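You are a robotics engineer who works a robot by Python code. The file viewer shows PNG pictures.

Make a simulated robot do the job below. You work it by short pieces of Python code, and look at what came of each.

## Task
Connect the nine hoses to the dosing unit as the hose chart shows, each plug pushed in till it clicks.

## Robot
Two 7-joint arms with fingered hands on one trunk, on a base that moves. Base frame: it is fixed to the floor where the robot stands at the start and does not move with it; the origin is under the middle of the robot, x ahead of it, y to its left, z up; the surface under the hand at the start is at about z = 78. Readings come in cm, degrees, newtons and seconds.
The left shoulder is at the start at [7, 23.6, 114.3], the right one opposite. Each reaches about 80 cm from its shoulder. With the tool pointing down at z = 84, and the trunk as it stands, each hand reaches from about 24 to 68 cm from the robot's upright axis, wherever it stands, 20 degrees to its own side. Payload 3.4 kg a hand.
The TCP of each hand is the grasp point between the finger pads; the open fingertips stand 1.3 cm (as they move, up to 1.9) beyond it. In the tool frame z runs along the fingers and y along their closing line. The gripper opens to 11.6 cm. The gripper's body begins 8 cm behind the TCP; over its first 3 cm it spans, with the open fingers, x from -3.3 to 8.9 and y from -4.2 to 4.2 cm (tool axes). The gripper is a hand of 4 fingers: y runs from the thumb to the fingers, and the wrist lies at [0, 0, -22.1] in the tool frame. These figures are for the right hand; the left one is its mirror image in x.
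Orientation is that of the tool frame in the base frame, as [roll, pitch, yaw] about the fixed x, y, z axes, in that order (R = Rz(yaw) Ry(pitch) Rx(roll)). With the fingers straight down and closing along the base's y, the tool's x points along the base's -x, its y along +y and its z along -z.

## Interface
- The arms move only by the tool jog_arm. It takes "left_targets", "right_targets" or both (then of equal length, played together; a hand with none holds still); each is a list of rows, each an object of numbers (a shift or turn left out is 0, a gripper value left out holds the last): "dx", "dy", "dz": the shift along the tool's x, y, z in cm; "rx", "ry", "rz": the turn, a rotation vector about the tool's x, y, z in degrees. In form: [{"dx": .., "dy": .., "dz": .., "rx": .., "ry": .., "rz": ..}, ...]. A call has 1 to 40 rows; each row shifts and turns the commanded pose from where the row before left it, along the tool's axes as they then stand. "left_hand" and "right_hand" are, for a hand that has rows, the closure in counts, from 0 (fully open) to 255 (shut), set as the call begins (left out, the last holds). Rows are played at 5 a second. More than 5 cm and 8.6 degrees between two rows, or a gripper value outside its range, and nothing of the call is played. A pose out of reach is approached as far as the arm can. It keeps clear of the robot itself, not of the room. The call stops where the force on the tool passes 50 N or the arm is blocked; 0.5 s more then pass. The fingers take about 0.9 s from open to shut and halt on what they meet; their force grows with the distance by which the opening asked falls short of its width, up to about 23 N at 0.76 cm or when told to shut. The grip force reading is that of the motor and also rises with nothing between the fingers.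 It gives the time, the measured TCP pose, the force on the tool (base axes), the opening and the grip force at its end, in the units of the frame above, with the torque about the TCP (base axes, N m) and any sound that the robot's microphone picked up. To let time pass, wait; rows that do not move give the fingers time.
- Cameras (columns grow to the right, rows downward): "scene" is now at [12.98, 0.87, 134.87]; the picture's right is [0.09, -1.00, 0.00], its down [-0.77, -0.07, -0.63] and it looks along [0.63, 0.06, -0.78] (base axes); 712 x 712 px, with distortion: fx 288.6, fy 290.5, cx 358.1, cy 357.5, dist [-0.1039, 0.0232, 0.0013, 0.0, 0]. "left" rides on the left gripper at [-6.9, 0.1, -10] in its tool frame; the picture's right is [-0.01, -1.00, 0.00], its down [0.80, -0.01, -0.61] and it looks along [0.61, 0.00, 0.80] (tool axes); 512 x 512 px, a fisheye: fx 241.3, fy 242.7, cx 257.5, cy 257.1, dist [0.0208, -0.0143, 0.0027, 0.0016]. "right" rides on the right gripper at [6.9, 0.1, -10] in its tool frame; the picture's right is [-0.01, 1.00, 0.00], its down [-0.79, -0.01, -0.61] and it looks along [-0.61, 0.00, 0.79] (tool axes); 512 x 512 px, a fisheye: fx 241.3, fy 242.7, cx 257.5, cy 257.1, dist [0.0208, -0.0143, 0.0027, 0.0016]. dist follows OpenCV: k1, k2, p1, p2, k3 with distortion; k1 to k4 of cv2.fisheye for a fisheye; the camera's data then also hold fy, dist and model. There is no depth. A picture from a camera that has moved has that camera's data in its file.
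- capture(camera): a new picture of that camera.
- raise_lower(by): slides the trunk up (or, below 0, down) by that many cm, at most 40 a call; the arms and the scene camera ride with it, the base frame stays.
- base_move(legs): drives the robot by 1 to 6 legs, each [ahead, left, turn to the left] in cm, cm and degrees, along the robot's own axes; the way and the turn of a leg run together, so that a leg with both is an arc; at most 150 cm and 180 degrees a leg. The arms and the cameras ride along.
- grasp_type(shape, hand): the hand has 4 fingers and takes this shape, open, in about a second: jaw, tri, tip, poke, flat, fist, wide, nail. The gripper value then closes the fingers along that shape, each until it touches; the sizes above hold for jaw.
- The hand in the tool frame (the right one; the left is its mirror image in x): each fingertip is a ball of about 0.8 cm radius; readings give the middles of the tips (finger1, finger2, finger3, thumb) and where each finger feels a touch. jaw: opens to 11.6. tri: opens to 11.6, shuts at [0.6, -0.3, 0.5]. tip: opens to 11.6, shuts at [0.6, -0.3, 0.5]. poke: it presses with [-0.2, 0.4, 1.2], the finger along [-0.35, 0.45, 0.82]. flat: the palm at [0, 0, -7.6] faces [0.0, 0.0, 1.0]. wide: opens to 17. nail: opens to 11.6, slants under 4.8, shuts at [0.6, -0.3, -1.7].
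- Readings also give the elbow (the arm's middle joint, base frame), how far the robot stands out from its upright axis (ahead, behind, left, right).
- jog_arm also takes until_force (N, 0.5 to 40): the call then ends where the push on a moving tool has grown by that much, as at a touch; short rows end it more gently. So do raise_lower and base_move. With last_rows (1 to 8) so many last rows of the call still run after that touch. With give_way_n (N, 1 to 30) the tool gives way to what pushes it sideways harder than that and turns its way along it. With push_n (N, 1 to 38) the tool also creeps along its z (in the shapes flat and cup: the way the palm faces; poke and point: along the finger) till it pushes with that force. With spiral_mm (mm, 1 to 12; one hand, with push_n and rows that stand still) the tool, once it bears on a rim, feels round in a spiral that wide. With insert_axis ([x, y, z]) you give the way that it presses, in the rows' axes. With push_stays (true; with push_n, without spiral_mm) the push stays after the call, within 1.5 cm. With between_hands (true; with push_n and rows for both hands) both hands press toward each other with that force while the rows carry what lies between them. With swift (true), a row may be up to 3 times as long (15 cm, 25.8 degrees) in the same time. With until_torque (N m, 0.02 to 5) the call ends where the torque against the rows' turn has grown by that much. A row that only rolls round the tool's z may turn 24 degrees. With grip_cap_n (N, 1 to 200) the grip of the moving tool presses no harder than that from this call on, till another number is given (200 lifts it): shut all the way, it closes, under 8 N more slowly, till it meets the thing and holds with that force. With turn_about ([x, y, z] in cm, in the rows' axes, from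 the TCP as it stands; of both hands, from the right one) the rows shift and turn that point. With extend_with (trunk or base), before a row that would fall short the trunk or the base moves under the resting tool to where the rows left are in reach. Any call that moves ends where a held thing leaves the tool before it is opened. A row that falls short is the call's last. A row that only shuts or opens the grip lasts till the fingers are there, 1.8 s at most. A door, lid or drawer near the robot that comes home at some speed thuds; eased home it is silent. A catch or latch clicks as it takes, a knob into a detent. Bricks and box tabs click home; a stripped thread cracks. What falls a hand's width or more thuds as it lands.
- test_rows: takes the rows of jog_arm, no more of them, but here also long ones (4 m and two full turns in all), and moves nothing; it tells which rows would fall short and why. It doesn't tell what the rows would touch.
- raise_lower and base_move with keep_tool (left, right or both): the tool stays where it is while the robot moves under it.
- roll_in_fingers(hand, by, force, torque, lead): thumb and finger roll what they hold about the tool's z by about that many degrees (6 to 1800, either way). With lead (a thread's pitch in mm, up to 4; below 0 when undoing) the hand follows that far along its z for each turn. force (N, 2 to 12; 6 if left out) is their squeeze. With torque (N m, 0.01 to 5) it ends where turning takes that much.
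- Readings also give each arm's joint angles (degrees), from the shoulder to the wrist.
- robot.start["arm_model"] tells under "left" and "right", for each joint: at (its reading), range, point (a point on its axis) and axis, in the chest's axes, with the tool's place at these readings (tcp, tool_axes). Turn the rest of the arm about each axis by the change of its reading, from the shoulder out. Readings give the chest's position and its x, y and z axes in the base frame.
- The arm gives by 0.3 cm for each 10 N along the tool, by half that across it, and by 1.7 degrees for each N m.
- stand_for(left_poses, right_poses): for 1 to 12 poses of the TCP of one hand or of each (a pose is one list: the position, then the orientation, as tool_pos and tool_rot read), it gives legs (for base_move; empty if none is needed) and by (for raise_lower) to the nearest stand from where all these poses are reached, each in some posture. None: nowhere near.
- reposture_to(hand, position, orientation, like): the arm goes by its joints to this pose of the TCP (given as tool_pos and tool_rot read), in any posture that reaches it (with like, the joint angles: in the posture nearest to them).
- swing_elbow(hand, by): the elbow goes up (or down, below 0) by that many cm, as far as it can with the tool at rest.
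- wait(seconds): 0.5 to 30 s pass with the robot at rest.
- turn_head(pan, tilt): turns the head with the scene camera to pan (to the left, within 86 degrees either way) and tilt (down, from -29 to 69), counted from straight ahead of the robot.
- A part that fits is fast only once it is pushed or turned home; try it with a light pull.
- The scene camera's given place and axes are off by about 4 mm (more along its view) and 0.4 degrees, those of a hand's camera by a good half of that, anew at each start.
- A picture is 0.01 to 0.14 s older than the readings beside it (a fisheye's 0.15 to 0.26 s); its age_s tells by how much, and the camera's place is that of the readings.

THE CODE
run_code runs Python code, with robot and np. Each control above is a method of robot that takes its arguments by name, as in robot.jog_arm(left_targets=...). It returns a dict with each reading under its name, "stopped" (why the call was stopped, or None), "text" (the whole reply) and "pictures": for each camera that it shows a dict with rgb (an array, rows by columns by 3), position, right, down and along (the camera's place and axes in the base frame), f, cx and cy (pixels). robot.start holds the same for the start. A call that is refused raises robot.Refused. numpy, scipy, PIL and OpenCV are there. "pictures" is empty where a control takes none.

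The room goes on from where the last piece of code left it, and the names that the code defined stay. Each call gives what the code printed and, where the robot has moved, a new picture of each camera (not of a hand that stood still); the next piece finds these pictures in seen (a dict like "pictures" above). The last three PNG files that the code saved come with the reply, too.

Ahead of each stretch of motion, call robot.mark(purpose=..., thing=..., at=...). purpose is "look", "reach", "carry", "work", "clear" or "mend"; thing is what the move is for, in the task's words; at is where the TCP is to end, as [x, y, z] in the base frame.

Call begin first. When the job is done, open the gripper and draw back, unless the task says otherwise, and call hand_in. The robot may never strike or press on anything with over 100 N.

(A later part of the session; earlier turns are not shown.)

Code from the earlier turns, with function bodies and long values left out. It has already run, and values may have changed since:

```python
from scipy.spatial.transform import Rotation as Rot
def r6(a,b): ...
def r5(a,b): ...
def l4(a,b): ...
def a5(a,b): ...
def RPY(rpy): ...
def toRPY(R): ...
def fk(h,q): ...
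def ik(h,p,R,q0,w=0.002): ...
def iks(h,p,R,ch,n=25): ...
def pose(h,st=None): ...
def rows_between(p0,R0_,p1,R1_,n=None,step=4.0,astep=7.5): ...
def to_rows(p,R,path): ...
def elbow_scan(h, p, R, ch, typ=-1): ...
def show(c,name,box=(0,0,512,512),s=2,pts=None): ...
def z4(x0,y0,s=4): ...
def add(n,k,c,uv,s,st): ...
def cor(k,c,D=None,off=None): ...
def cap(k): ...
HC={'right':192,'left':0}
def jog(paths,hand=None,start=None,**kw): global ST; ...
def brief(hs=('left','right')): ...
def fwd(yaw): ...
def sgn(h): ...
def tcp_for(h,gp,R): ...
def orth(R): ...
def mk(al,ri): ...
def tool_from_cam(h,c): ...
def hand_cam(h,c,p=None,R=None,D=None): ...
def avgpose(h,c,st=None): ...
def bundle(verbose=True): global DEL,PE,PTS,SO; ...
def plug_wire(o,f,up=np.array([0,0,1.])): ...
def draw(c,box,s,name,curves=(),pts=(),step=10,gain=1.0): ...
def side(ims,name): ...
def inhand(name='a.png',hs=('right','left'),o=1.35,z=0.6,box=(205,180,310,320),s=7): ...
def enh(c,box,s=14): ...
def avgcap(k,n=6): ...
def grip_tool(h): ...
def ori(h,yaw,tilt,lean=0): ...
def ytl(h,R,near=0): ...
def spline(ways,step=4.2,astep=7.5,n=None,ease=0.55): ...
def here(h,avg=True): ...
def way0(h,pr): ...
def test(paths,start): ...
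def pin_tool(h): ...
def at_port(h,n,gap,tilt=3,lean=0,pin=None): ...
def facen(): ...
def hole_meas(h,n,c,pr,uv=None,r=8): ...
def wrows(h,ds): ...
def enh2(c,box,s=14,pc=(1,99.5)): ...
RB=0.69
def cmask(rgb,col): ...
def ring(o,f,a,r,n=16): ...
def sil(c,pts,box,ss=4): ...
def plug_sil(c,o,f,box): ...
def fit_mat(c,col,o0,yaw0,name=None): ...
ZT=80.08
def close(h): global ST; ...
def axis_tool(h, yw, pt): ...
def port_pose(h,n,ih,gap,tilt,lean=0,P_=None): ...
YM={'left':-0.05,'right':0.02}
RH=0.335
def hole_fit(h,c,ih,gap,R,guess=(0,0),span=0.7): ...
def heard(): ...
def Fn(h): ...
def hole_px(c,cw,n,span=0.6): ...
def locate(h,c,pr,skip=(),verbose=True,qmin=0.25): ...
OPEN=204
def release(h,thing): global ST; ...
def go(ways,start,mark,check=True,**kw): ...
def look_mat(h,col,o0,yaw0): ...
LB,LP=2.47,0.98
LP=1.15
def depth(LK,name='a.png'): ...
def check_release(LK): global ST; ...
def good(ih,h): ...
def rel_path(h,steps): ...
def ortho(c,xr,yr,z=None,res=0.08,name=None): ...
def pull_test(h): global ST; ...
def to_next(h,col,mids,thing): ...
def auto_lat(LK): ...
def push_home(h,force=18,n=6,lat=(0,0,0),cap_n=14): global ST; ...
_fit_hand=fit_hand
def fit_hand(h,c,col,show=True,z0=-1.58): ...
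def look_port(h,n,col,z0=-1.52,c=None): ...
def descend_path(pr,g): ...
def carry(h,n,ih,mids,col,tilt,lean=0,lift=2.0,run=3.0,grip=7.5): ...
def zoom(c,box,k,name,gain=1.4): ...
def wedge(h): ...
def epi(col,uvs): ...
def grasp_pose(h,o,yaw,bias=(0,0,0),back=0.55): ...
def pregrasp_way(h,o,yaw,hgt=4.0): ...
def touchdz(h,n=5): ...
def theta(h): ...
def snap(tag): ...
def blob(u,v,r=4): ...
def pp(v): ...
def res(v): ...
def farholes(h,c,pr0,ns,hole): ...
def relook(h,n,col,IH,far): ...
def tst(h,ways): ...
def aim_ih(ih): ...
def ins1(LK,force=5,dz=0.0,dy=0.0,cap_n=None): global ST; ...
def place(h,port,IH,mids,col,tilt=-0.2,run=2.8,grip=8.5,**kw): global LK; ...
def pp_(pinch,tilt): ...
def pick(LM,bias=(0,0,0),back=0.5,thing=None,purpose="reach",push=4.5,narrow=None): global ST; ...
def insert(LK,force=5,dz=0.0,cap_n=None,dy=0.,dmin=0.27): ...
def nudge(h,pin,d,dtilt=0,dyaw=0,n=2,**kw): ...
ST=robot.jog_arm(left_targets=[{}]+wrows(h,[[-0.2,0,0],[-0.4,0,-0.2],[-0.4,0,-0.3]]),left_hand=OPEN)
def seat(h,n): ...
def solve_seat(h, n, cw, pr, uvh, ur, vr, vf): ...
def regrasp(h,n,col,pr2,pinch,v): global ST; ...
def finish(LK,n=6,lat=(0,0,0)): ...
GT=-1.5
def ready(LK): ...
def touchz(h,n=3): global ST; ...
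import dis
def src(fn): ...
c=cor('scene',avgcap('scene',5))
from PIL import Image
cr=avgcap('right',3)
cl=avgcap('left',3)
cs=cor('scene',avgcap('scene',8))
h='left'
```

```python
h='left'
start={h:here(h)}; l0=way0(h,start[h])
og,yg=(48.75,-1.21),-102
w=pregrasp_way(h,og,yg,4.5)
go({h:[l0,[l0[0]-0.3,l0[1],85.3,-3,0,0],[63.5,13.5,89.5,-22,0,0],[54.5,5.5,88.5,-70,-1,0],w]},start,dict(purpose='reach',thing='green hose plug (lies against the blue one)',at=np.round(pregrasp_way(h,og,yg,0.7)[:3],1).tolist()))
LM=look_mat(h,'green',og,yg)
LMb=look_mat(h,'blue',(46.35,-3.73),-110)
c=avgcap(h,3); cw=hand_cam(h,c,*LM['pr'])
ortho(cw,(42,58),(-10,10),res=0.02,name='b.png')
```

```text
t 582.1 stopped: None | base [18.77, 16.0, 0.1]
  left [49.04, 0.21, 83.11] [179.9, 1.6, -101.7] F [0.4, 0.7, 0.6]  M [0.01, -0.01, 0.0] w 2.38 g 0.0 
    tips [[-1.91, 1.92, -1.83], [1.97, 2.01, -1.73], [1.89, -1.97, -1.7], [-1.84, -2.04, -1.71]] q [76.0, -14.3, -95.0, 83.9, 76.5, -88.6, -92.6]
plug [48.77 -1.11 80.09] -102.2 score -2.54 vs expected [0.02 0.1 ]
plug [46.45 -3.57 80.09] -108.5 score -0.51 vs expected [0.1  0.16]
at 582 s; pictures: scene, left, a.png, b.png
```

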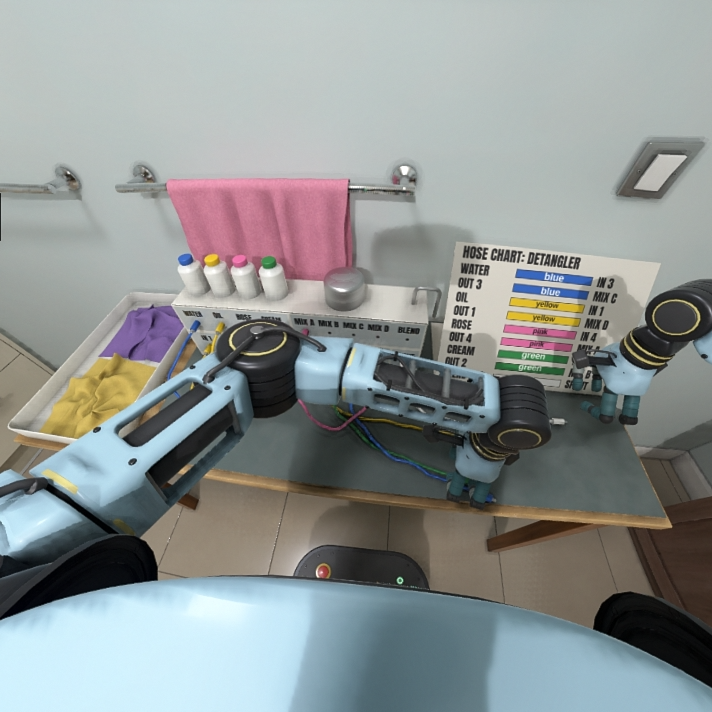

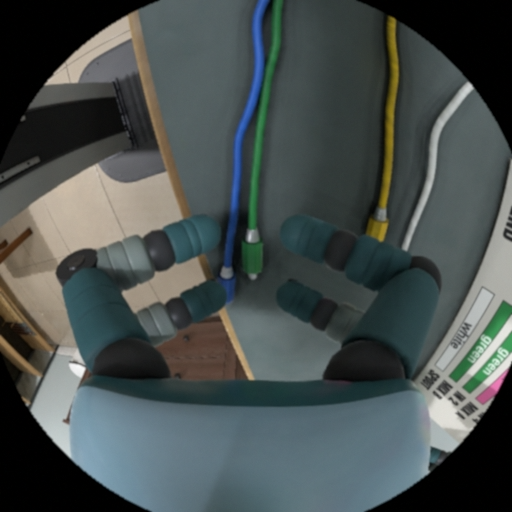

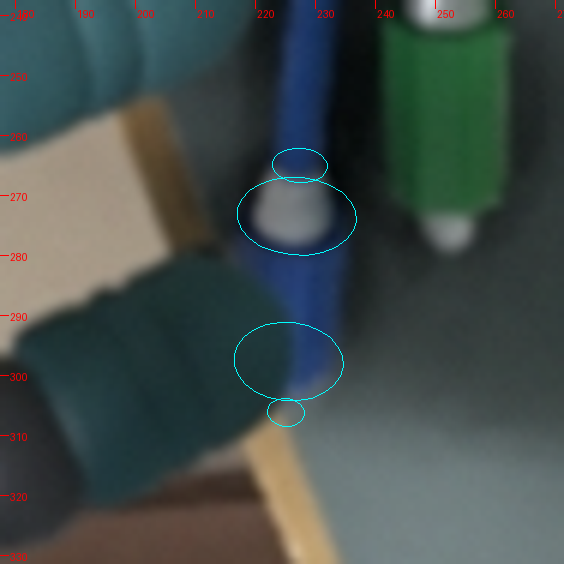

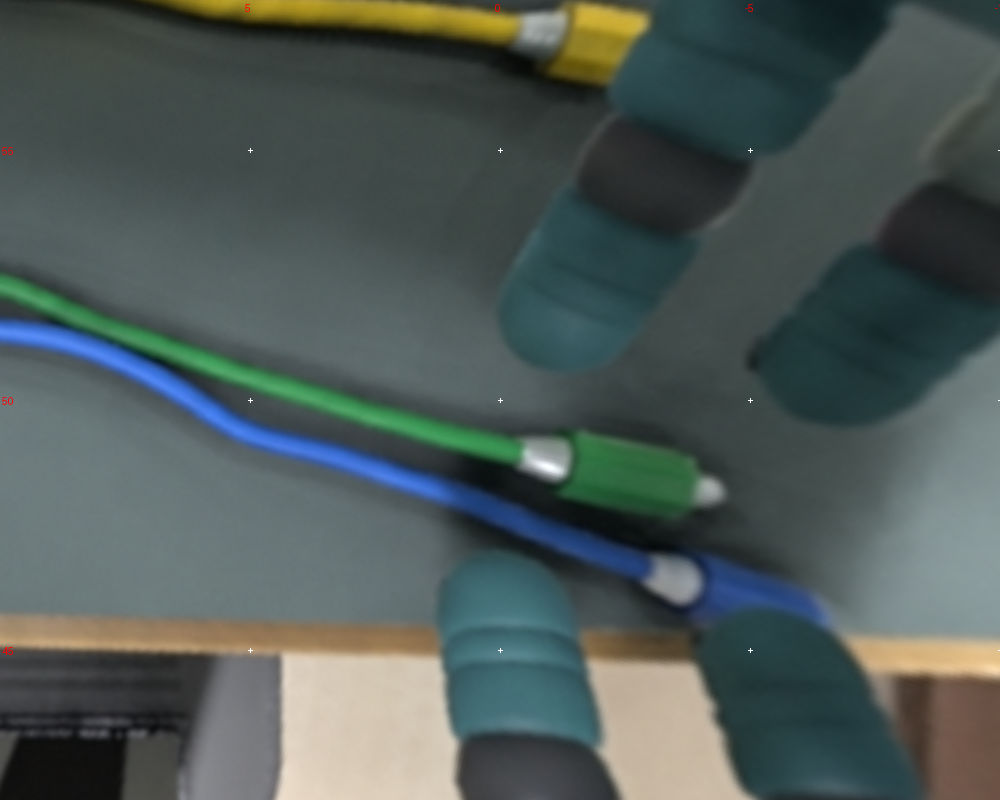

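```python
o,yaw=LM['o'],LM['yaw']
g=grasp_pose(h,o,yaw,back=0.95)
zc=0.85
robot.mark(purpose='reach',thing='green hose plug (to slide it clear of the blue one)',at=(g[0]+[0,0,zc]).round(1).tolist())
p,R=LM['pr']
path=rows_between(p,R,g[0]+[0,0,2.2],g[1],step=1.6,astep=7)+[(g[0]+[0,0,d],g[1]) for d in (1.5,1.05,zc)]
jog({h:path},start={h:LM['pr']},hand={h:226},until_force=3); brief((h,))
c=avgcap(h,2); pr=avgpose(h,c); t=np.array(ST[h+'_fingertips'])
print('balls',pr[0]+t@pr[1].T)
zoom(c,(176,190,336,370),5,'a.png')
```

```text
t 584.1 stopped: None | base [18.77, 16.01, 0.1]
  left [48.85, -0.11, 79.3] [179.8, 1.6, -102.3] F [0.5, 0.4, -0.7]  M [0.01, -0.01, -0.01] w 1.31 g 0.1 
    tips [[-1.92, 1.58, -1.72], [1.91, 1.52, -1.78], [1.9, -1.49, -1.72], [-1.89, -1.33, -1.69]] q [72.4, -15.5, -98.8, 80.1, 73.8, -85.0, -94.3]
balls [[47.77  1.99 80.99]
 [47.02 -1.77 80.93]
 [49.97 -2.39 80.87]
 [50.61  1.35 80.95]]
at 584 s; pictures: scene, left, a.png
```

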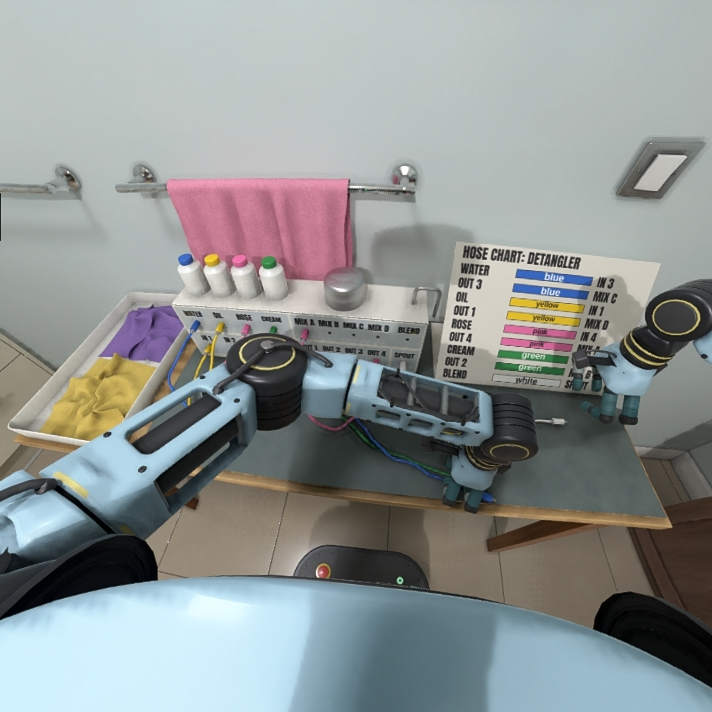

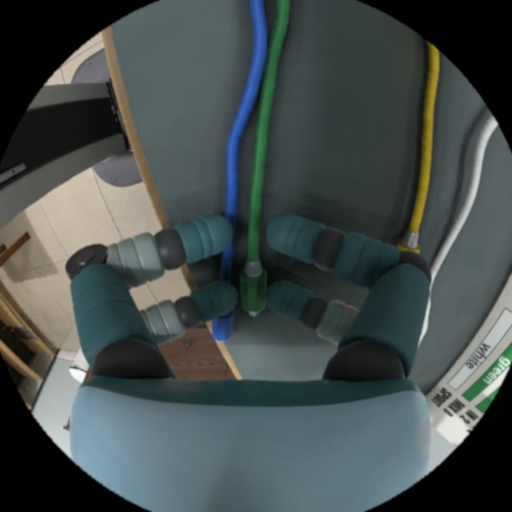

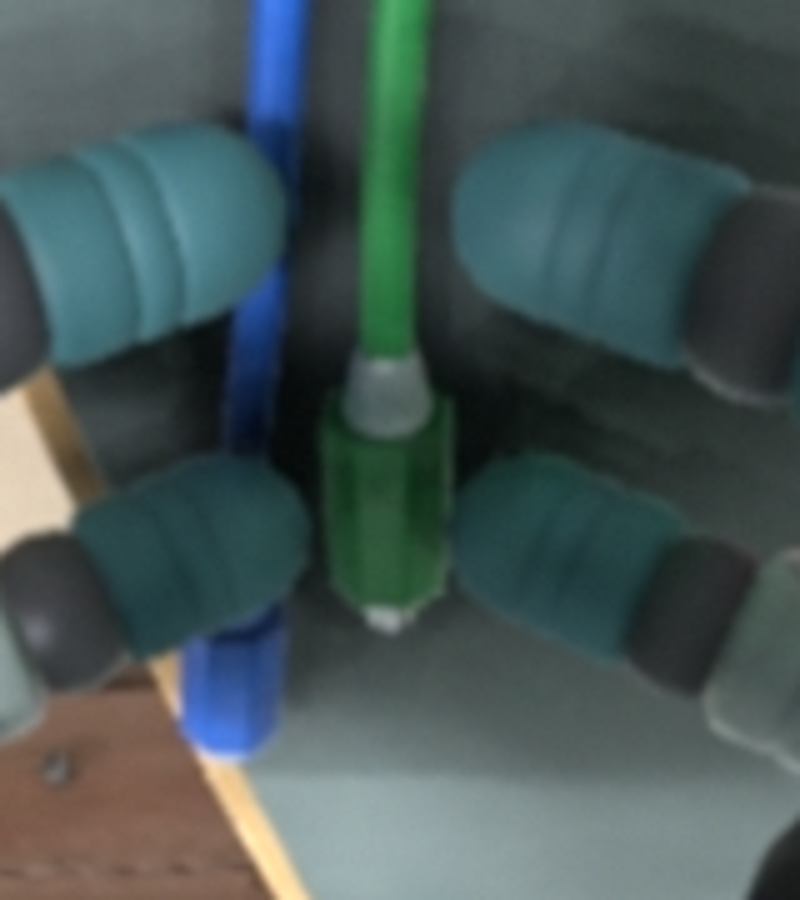

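```python
p,R=pose(h); d=np.array([3.8,-0.45,0])
robot.mark(purpose='carry',thing='green hose plug, slid clear of the blue one',at=(p+d).round(1).tolist())
path=[(p+d*f+[0,0,-0.08*min(1,f*4)],Rot.from_rotvec([0,0,np.radians(7*f)]).as_matrix()@R) for f in (0.08,0.2,0.38,0.58,0.78,0.93,1.0)]
jog({h:path},until_force=4); brief((h,))
c=avgcap(h,2); pr=avgpose(h,c); cw=hand_cam(h,c,*pr)
zoom(c,(176,190,336,370),5,'a.png')
ortho(cw,(42,60),(-10,10),res=0.025,name='b.png')
```

```text
t 585.7 stopped: stopped in row 4 (left hand): the force on the tool changed by as much as was asked; the commanded pose now lies on the row's line, as far along as the tool got | base [18.77, 16.01, 0.1]
  left [50.15, -0.21, 79.17] [-180.0, 1.3, -100.1] F [0.0, 0.0, 1.0]  M [-0.05, 0.01, 0.0] w 1.31 g 0.0 
    tips [[-1.92, 1.58, -1.72], [1.85, 1.45, -1.72], [1.9, -1.49, -1.72], [-1.89, -1.33, -1.69]] q [72.2, -15.5, -98.3, 77.9, 73.6, -84.6, -94.5]
  >> left_touch: [-, [1.94, 0.93, -1.3], -, -]
  >> stopped in row 4 (left hand): the force on the tool changed by as much as was asked; the commanded pose now lies on the row's line, as far along as the tool got
at 586 s; pictures: scene, left, a.png, b.png
```

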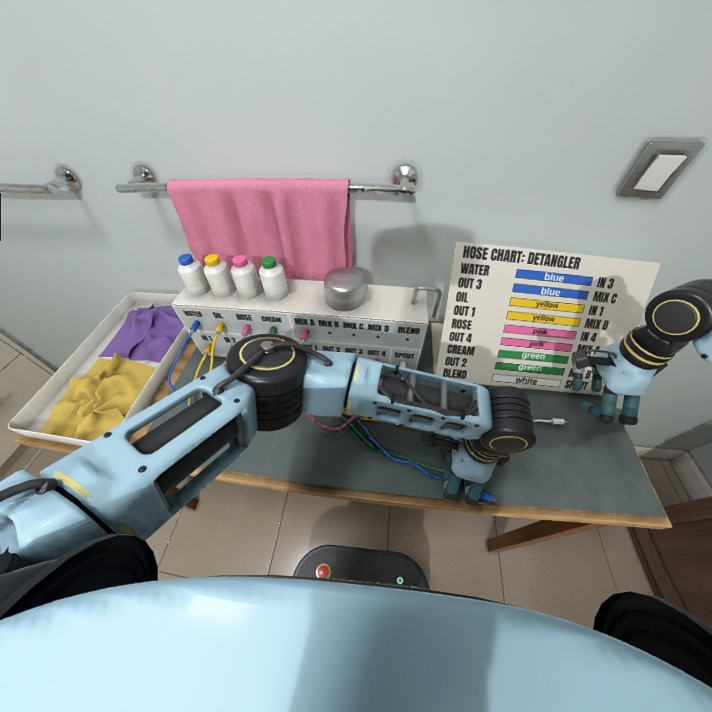

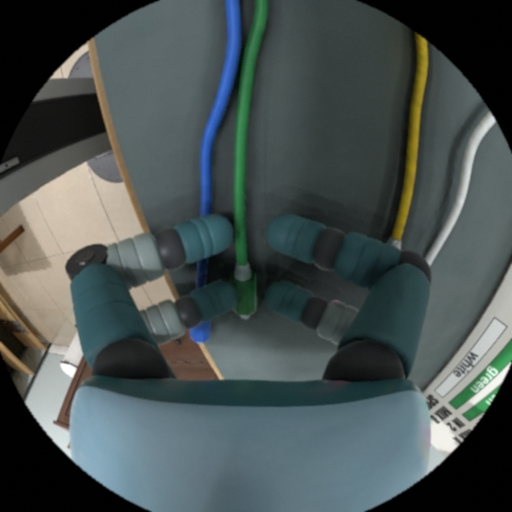

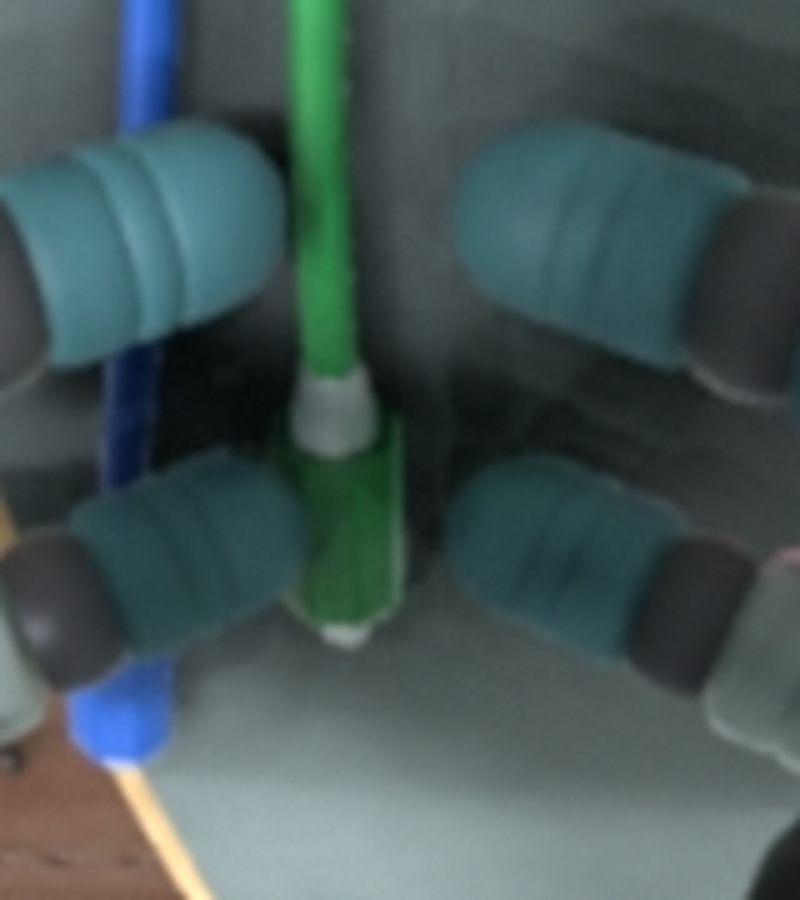

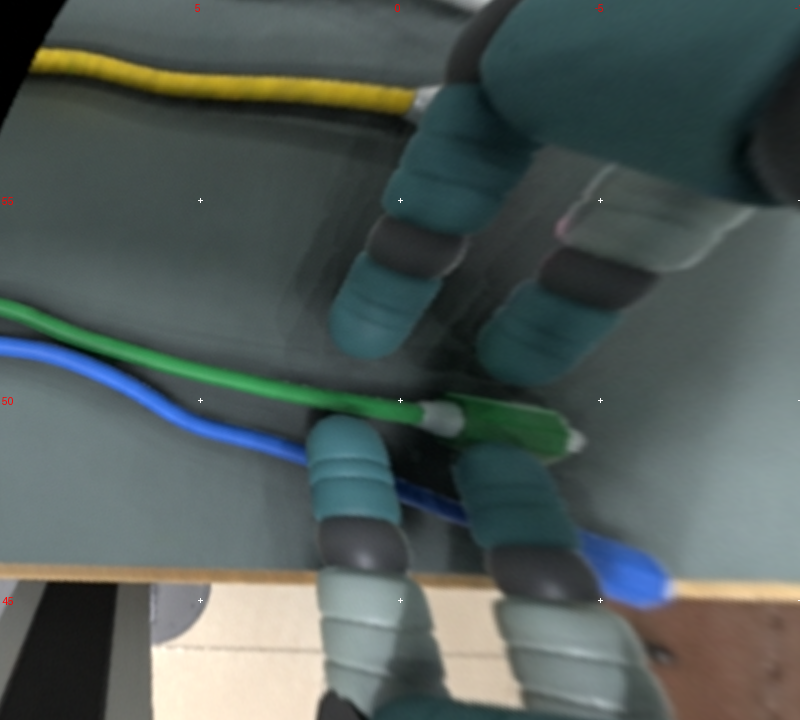

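```python
p,R=pose(h); d=np.array([2.6,-0.3,0])
path=[(p+d*f+[0,0,dz],Rot.from_rotvec([0,0,np.radians(4.5*f)]).as_matrix()@R) for f,dz in ((-0.03,-0.2),(0.05,-0.36),(0.22,-0.46),(0.45,-0.5),(0.7,-0.5),(0.9,-0.5),(1.0,-0.5))]
jog({h:path},until_force=6); brief((h,))
c=avgcap(h,2); pr=avgpose(h,c); cw=hand_cam(h,c,*pr)
zoom(c,(156,190,336,370),5,'a.png')
ortho(cw,(42,60),(-10,10),res=0.025,name='b.png')
```

```text
t 587.0 stopped: stopped in row 4 (left hand): the force on the tool changed by as much as was asked; the commanded pose now lies on the row's line, as far along as the tool got | base [18.77, 16.0, 0.1]
  left [50.24, -0.45, 78.79] [179.9, 1.4, -99.2] F [-0.8, -0.1, 0.5]  M [0.01, 0.0, 0.0] w 1.28 g 0.2 
    tips [[-1.92, 1.58, -1.72], [1.9, 1.5, -1.69], [1.9, -1.49, -1.72], [-1.89, -1.33, -1.69]] q [71.6, -15.7, -98.4, 77.2, 73.3, -84.4, -94.0]
  >> stopped in row 4 (left hand): the force on the tool changed by as much as was asked; the commanded pose now lies on the row's line, as far along as the tool got
at 587 s; pictures: scene, left, a.png, b.png
```

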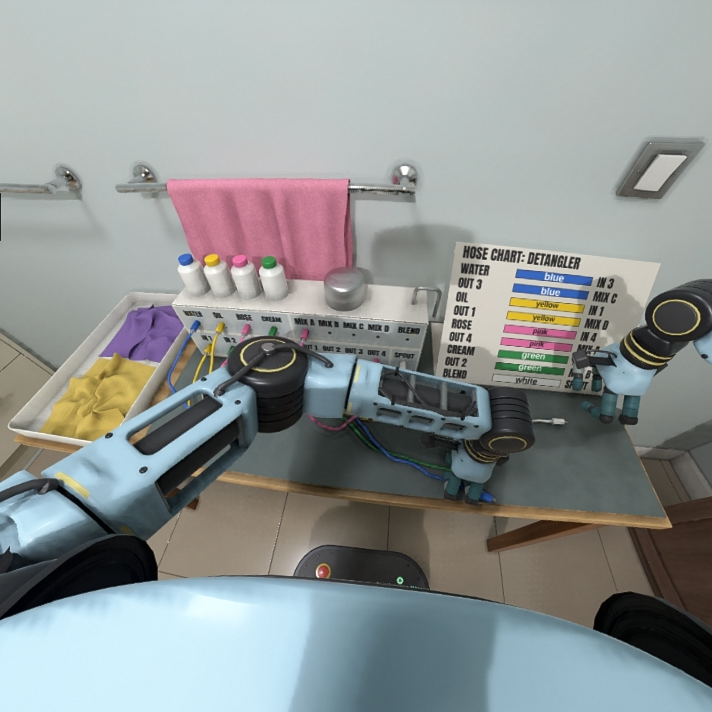

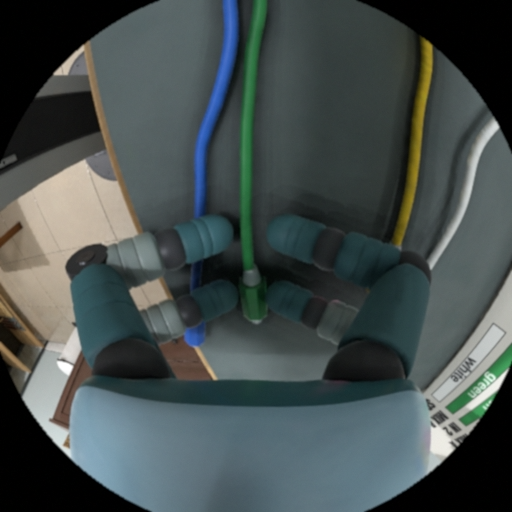

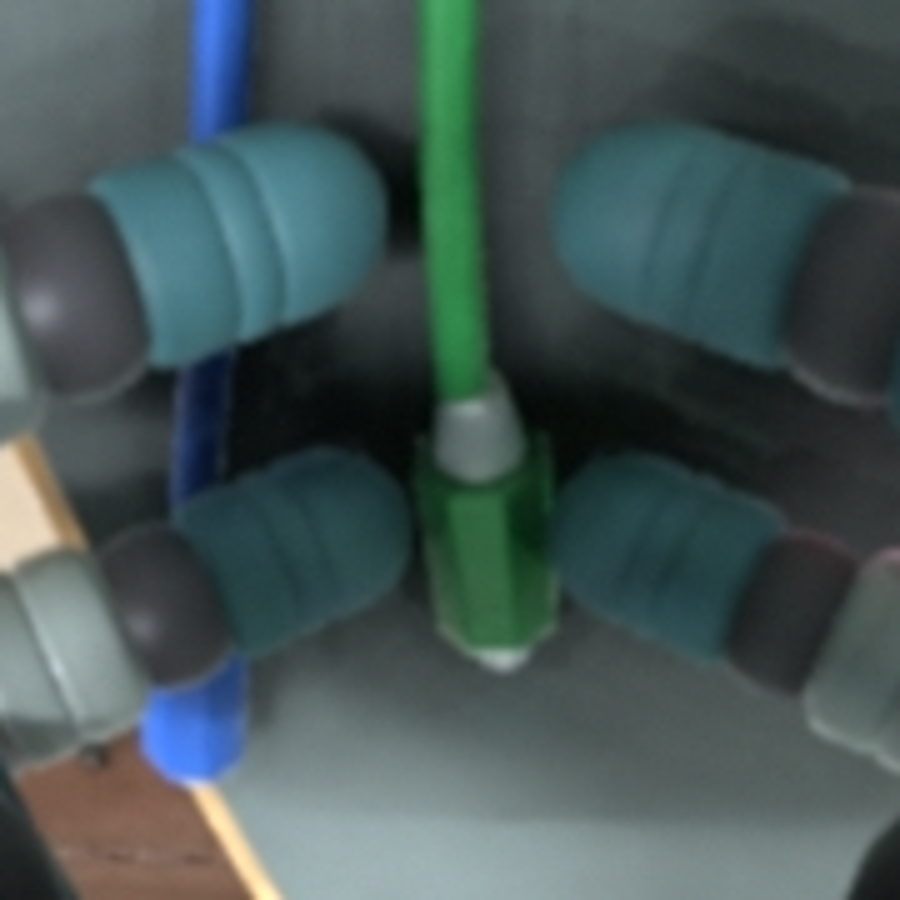

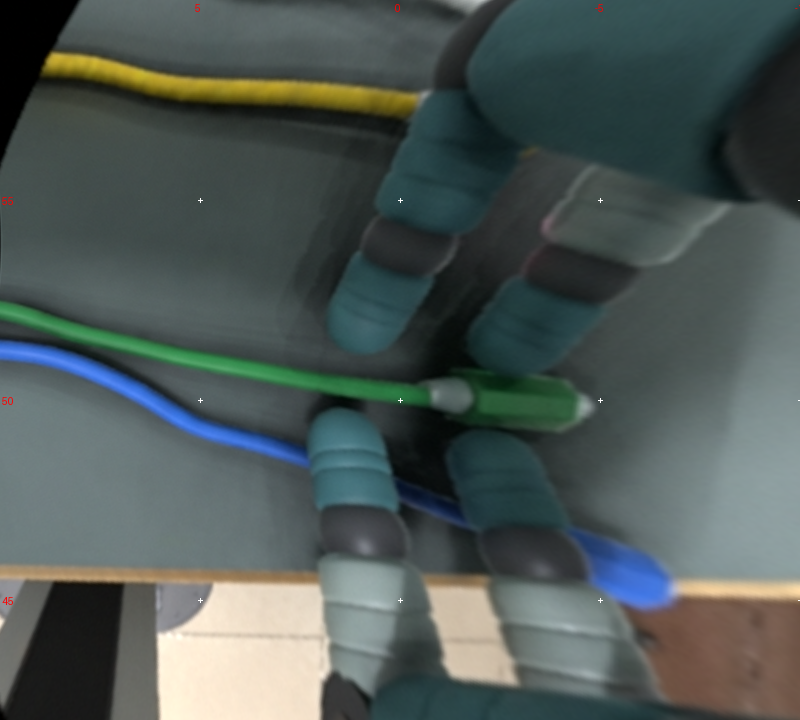

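```python
p,R=pose(h)
robot.mark(purpose='carry',thing='green hose plug, laid clear of the blue one',at=(p+[2.35,-0.3,-0.1]).round(1).tolist())
jog({h:[(p+[0.08,0,-0.12],R),(p+[0.08,0,-0.2],R),(p+[0.08,0,-0.2],R)]},hand={h:255},grip_cap_n=4); brief((h,)); print(theta(h))
p,R=pose(h); d=np.array([2.3,-0.3,0])
path=[(p+d*f+[0,0,dz],Rot.from_rotvec([0,0,np.radians(4*f)]).as_matrix()@R) for f,dz in ((0.03,0.45),(0.3,0.7),(0.7,0.7),(0.97,0.4),(1.0,0.08))]
jog({h:path}); brief((h,))
c=avgcap(h,2); pr=avgpose(h,c); cw=hand_cam(h,c,*pr)
ortho(cw,(42,60),(-10,10),res=0.025,name='b.png')
```

```text
t 588.2 stopped: None | base [18.77, 16.01, 0.1]
  left [50.24, -0.43, 78.51] [-179.9, 1.6, -98.7] F [-0.5, 0.0, 0.8]  M [-0.02, -0.02, 0.0] w 0.0 g 4.2 
    tips [[-1.89, 0.76, -1.49], [1.9, 1.16, -1.69], [1.86, -1.41, -1.72], [-1.9, -0.47, -1.47]] q [71.5, -15.9, -98.6, 76.8, 73.0, -84.2, -93.6]
  >> left_touch: [-, [1.78, 0.71, -1.64], [1.91, -0.73, -1.63], -]
[6. 8.]
t 590.0 stopped: None | base [18.77, 16.0, 0.1]
  left [52.69, -0.62, 78.52] [-179.8, 1.3, -95.0] F [0.2, -1.4, 0.4]  M [0.03, 0.01, -0.01] w 0.0 g 3.8 
    tips [[-1.98, 0.73, -1.53], [1.94, 1.15, -1.7], [1.91, -1.27, -1.7], [-1.87, -0.45, -1.63]] q [71.5, -16.4, -97.4, 71.9, 73.2, -83.9, -94.4]
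  >> left_touch: [-, [1.73, 0.68, -1.55], [1.94, -0.68, -1.44], -]
at 590 s; pictures: scene, left, b.png
```

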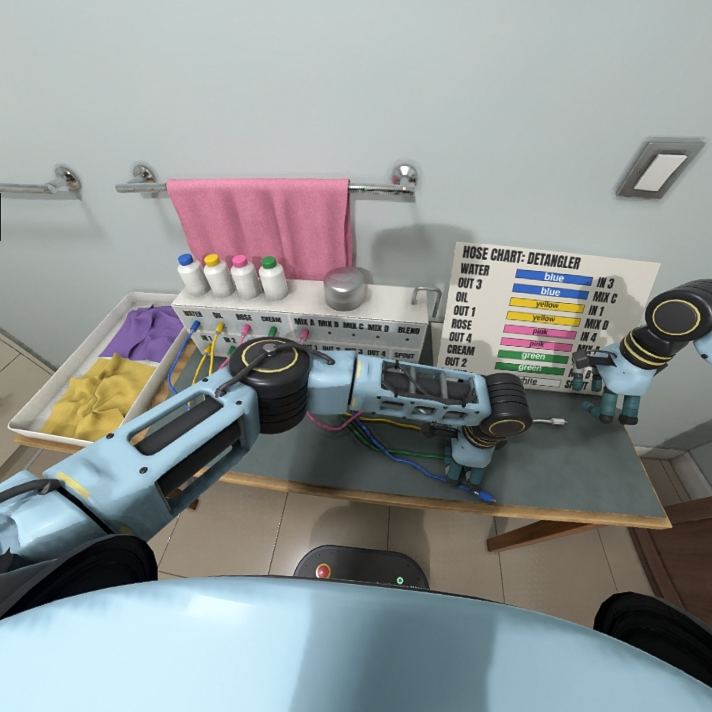

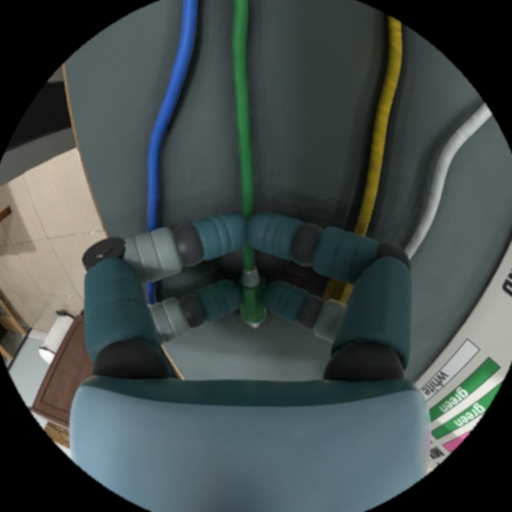

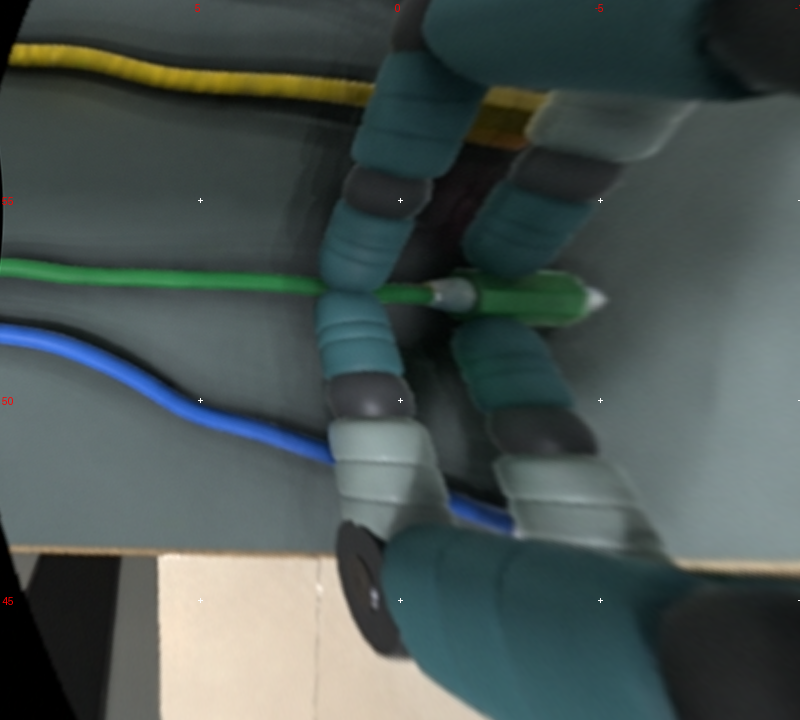

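```python
robot.mark(purpose='clear',thing='green hose plug',at=ST[h+'_tool_pos'])
p,R=pose(h); jog({h:[(p,R)]*2},hand={h:206})
start={h:here(h)}; l0=way0(h,start[h])
ob,yb=(46.42,-3.62),-109
w=pregrasp_way(h,ob,yb,3.2)
go({h:[l0,[l0[0]-0.1,l0[1],80.7,l0[3],l0[4],0],[49.8,-1.6,82.0,-102,-1.5,0],w]},start,dict(purpose='reach',thing='blue hose plug (from OUT 3)',at=np.round(pregrasp_way(h,ob,yb,0)[:3],1).tolist()))
LM=look_mat(h,'blue',ob,yb)
c=avgcap(h,2); cw=hand_cam(h,c,*LM['pr'])
ortho(cw,(42,60),(-10,10),res=0.025,name='b.png')
```

```text
t 592.4 stopped: None | base [18.77, 16.01, 0.1]
  left [46.73, -2.31, 81.65] [179.8, 1.8, -108.8] F [-0.1, -0.5, -1.1]  M [0.0, 0.0, 0.0] w 2.22 g 0.1 
    tips [[-1.95, 1.88, -1.75], [1.9, 2.05, -1.68], [1.88, -1.88, -1.64], [-1.96, -1.91, -1.76]] q [73.1, -20.2, -96.6, 79.3, 74.3, -88.1, -97.8]
plug [46.33 -3.5  80.09] -108.5 score -2.5 vs expected [-0.09  0.12]
at 592 s; pictures: scene, left, a.png, b.png
```

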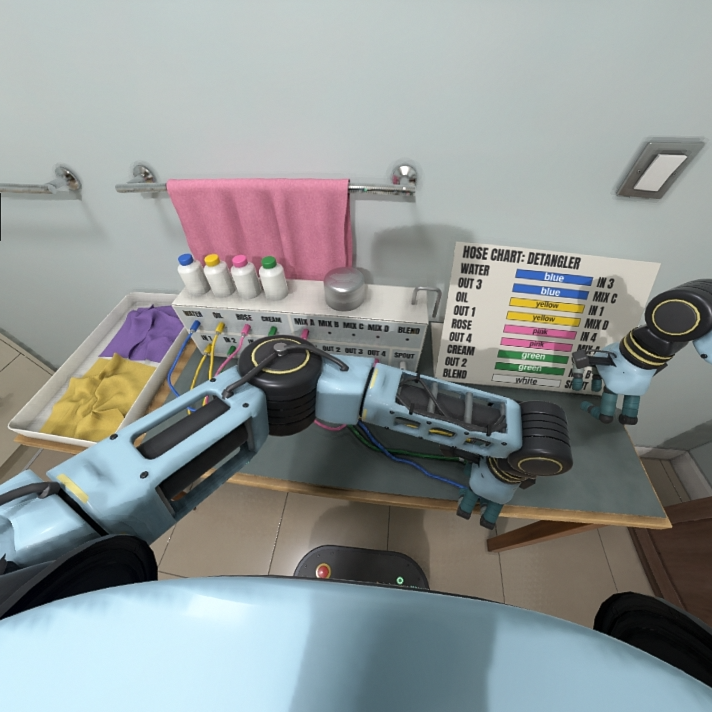

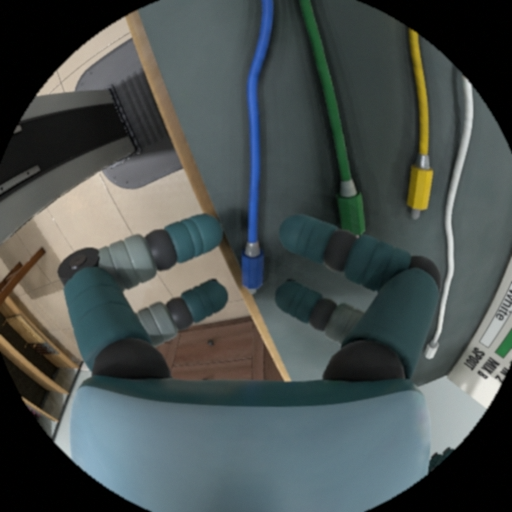

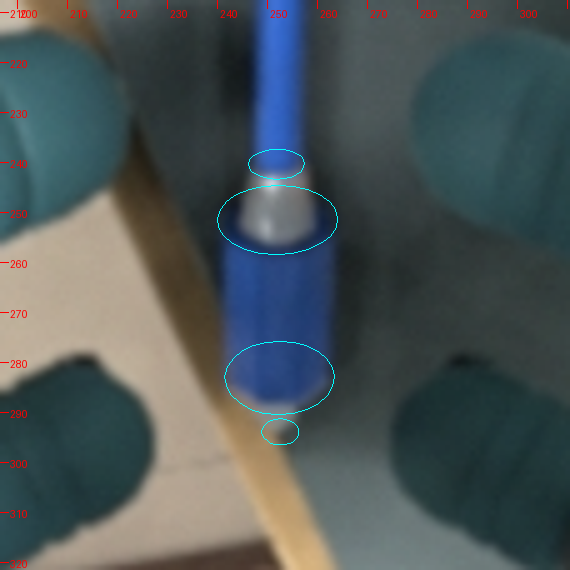

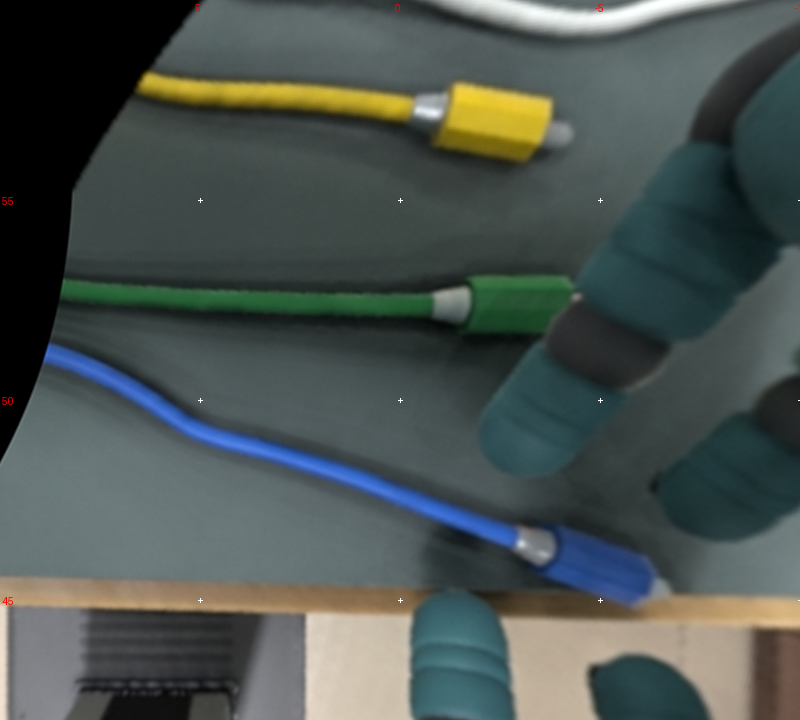

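```python
def pick_nopress(LM,back=0.55,narrow=214,dz=0.06,thing=None):
    global ST
    h=LM['h']; g=grasp_pose(h,LM['o'],LM['yaw'],(0,0,0),back)
    robot.mark(purpose='reach',thing=thing or "%s hose plug"%LM['col'],at=g[0].round(1).tolist())
    p,R=LM['pr']
    path=rows_between(p,R,g[0]+[0,0,1.9],g[1],step=2.0,astep=7)+[(g[0]+[0,0,d],g[1]) for d in (1.1,0.6,0.25,dz)]
    jog({h:path},start={h:LM['pr']},until_force=3.0,hand={h:narrow}); brief((h,))
    pr=here(h); t=np.array(ST[h+'_fingertips']); print('balls',pr[0]+t@pr[1].T)
    return pr
pr=pick_nopress(LM,thing='blue hose plug (from OUT 3)')
c=avgcap(h,2); zoom(c,(176,190,336,370),5,'a.png')
```

```text
t 594.2 stopped: None | base [18.77, 16.0, 0.1]
  left [46.87, -2.28, 78.5] [179.9, 1.3, -108.7] F [0.7, -0.2, 0.4]  M [-0.01, 0.03, 0.02] w 1.88 g 0.1 
    tips [[-1.91, 1.68, -1.78], [1.93, 1.7, -1.73], [1.97, -1.71, -1.69], [-1.87, -1.7, -1.75]] q [70.1, -20.1, -99.6, 77.0, 72.1, -84.7, -99.0]
balls [[45.87 -0.01 80.27]
 [44.62 -3.64 80.14]
 [47.83 -4.77 80.09]
 [49.05 -1.13 80.23]]
at 594 s; pictures: scene, left, a.png
```

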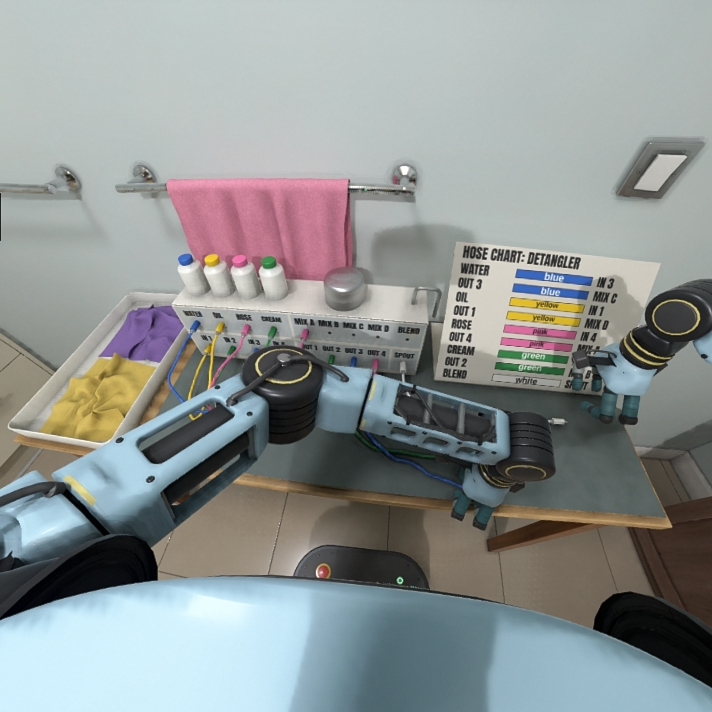

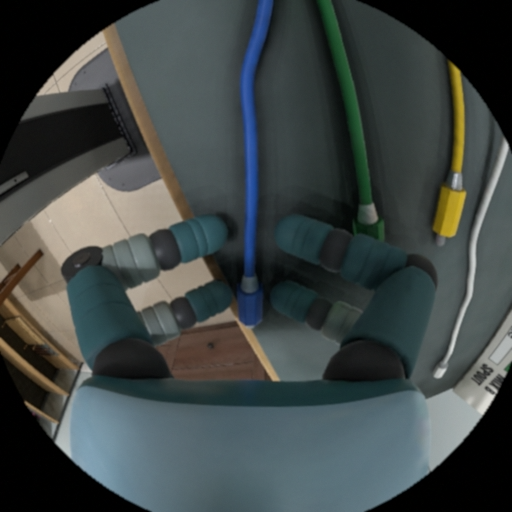

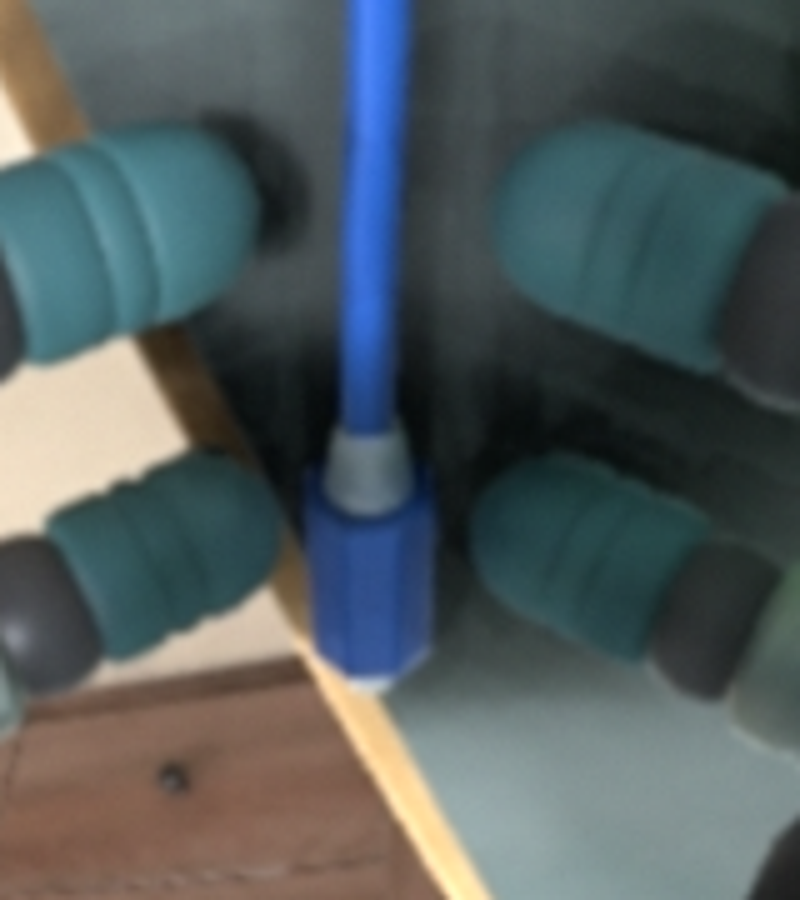

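```python
def close_fit(h,col,push=None,z0=-1.58):
    global ST
    kw=dict(push_n=push) if push else {}
    ST=robot.jog_arm(**{h+'_targets':[{},{},{}],h+'_hand':255},grip_cap_n=5,**kw); HC[h]=255; brief((h,))
    c=cap(h); ih=fit_hand(h,c,col,z0=z0)
    if ih:
        ih['im'].save('b.png'); ih['pr']=avgpose(h,c); t=np.array(ST[h+'_fingertips'])
        ih['zb']=ih['pr'][0][2]+(ih['pr'][1]@t[1:3].mean(0))[2]; print('ball height %.2f'%ih['zb'],'theta',theta(h))
    return ih
IH=close_fit(h,'blue'); print(good(IH,h))
dis.dis(carry)
```

```text
LOAD_GLOBAL              3 (aim_ih + NULL)
                LOAD_FAST                2 (ih)
                CALL                     1
                STORE_FAST_LOAD_FAST   160 (ia, h)
                LOAD_FAST                2 (ih)
                LOAD_ATTR                5 (get + NULL|self)
                LOAD_CONST               2 ('pr')
                CALL                     1
                COPY                     1
                TO_BOOL
                POP_JUMP_IF_TRUE        11 (to L1)
                POP_TOP
                LOAD_GLOBAL              7 (here + NULL)
                LOAD_FAST                0 (h)
                CALL                     1
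        L1:     BUILD_MAP                1
                STORE_FAST              11 (start)
                LOAD_GLOBAL              9 (way0 + NULL)
                LOAD_FAST_LOAD_FAST     11 (h, start)
                LOAD_FAST                0 (h)
                BINARY_SUBSCR
                CALL                     2
                STORE_FAST              12 (l0)

   3            LOAD_GLOBAL             11 (port_pose + NULL)
                LOAD_FAST_LOAD_FAST      1 (h, n)
                LOAD_FAST               10 (ia)
                LOAD_CONST               3 (1.25)
                LOAD_FAST_LOAD_FAST     86 (tilt, lean)
                CALL                     6
                STORE_FAST              13 (end)
                LOAD_GLOBAL             11 (port_pose + NULL)
                LOAD_FAST_LOAD_FAST      1 (h, n)
                LOAD_FAST               10 (ia)
                LOAD_CONST               3 (1.25)
                LOAD_FAST                8 (run)
                BINARY_OP                0 (+)
                LOAD_FAST_LOAD_FAST     86 (tilt, lean)
                CALL                     6
                STORE_FAST              14 (pre)

   4            LOAD_FAST_LOAD_FAST    222 (end, pre)
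                BUILD_TUPLE              2
                GET_ITER
        L2:     FOR_ITER                48 (to L3)
                STORE_FAST_LOAD_FAST   255 (w, w)
                LOAD_CONST               4 (1)
                COPY                     2
                COPY                     2
                BINARY_SUBSCR
                LOAD_GLOBAL             12 (AIM)
                LOAD_FAST                0 (h)
                BINARY_SUBSCR
                LOAD_CONST               4 (1)
                BINARY_SUBSCR
                BINARY_OP               13 (+=)
                SWAP                     3
                SWAP                     2
                STORE_SUBSCR
                LOAD_FAST               15 (w)
                LOAD_CONST               5 (2)
                COPY                     2
                COPY                     2
                BINARY_SUBSCR
                LOAD_GLOBAL             12 (AIM)
                LOAD_FAST                0 (h)
                BINARY_SUBSCR
                LOAD_CONST               5 (2)
                BINARY_SUBSCR
                BINARY_OP               13 (+=)
                SWAP                     3
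                SWAP                     2
                STORE_SUBSCR
                JUMP_BACKWARD           50 (to L2)
        L3:     END_FOR
                POP_TOP

   5            LOAD_GLOBAL             15 (list + NULL)
                LOAD_GLOBAL             16 (np)
                LOAD_ATTR               19 (array + NULL|self)
                LOAD_FAST               12 (l0)
                LOAD_CONST               0 (None)
                LOAD_CONST               6 (3)
                BINARY_SLICE
                CALL                     1
                LOAD_CONST               7 (0)
                LOAD_CONST               7 (0)
                LOAD_FAST                7 (lift)
                BUILD_LIST               3
                BINARY_OP                0 (+)
                LOAD_CONST               8 (0.2)
                LOAD_GLOBAL             21 (fwd + NULL)
                LOAD_FAST               12 (l0)
                LOAD_CONST               6 (3)
                BINARY_SUBSCR
                CALL                     1
                BINARY_OP                5 (*)
                BINARY_OP               10 (-)
                CALL                     1
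                LOAD_FAST               12 (l0)
                LOAD_CONST               6 (3)
                LOAD_CONST               0 (None)
                BINARY_SLICE
                BINARY_OP                0 (+)
                STORE_FAST              16 (up)

   6            LOAD_FAST_LOAD_FAST     12 (h, l0)
                LOAD_FAST               16 (up)
                BUILD_LIST               2
                LOAD_FAST                3 (mids)
                BINARY_OP                0 (+)
                LOAD_FAST_LOAD_FAST    237 (pre, end)
                BUILD_LIST               2
                BINARY_OP                0 (+)
                BUILD_MAP                1
                STORE_FAST              17 (ways)

   7            LOAD_GLOBAL             23 (go + NULL)
                LOAD_FAST               17 (ways)
                LOAD_FAST               11 (start)
                LOAD_GLOBAL              1 (dict + NULL)
                LOAD_CONST               9 ('carry')
                LOAD_FAST                4 (col)
                CONVERT_VALUE            1 (str)
                FORMAT_SIMPLE
                LOAD_CONST              10 (' hose plug to ')
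                LOAD_FAST                1 (n)
                CONVERT_VALUE            1 (str)
                FORMAT_SIMPLE
                BUILD_STRING             3
                LOAD_GLOBAL             16 (np)
                LOAD_ATTR               25 (round + NULL|self)
                LOAD_FAST               13 (end)
                LOAD_CONST               0 (None)
                LOAD_CONST               6 (3)
                BINARY_SLICE
                LOAD_CONST               4 (1)
                CALL                     2
                GET_ITER
                LOAD_FAST_AND_CLEAR     18 (a)
                SWAP                     2
        L4:     BUILD_LIST               0
                SWAP                     2
                GET_ITER
        L5:     FOR_ITER                14 (to L6)
                STORE_FAST              18 (a)
                LOAD_GLOBAL             27 (float + NULL)
                LOAD_FAST               18 (a)
                CALL                     1
                LIST_APPEND              2
                JUMP_BACKWARD           16 (to L5)
        L6:     END_FOR
                POP_TOP
        L7:     SWAP                     2
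                STORE_FAST              18 (a)
                LOAD_CONST              11 (('purpose', 'thing', 'at'))
                CALL_KW                  3
                BUILD_TUPLE              3
                BUILD_MAP                0
                LOAD_FAST                9 (grip)
                TO_BOOL
                POP_JUMP_IF_FALSE        4 (to L8)
                LOAD_CONST              12 ('grip_cap_n')
                LOAD_FAST                9 (grip)
                BUILD_MAP                1
                JUMP_FORWARD             1 (to L9)
        L8:     BUILD_MAP                0
        L9:     DICT_MERGE               1
                CALL_FUNCTION_EX         1
                POP_TOP

   8            LOAD_GLOBAL             29 (look_port + NULL)
                LOAD_FAST_LOAD_FAST      1 (h, n)
                LOAD_FAST_LOAD_FAST     66 (col, ih)
                LOAD_CONST              13 (('ref',))
                CALL_KW                  4
                RETURN_VALUE

  --   L10:     SWAP                     2
                POP_TOP

   7            SWAP                     2
                STORE_FAST              18 (a)
                RERAISE                  0
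ExceptionTable:
  L4 to L7 -> L10 [10]
at 596 s; pictures: scene, left, b.png
```

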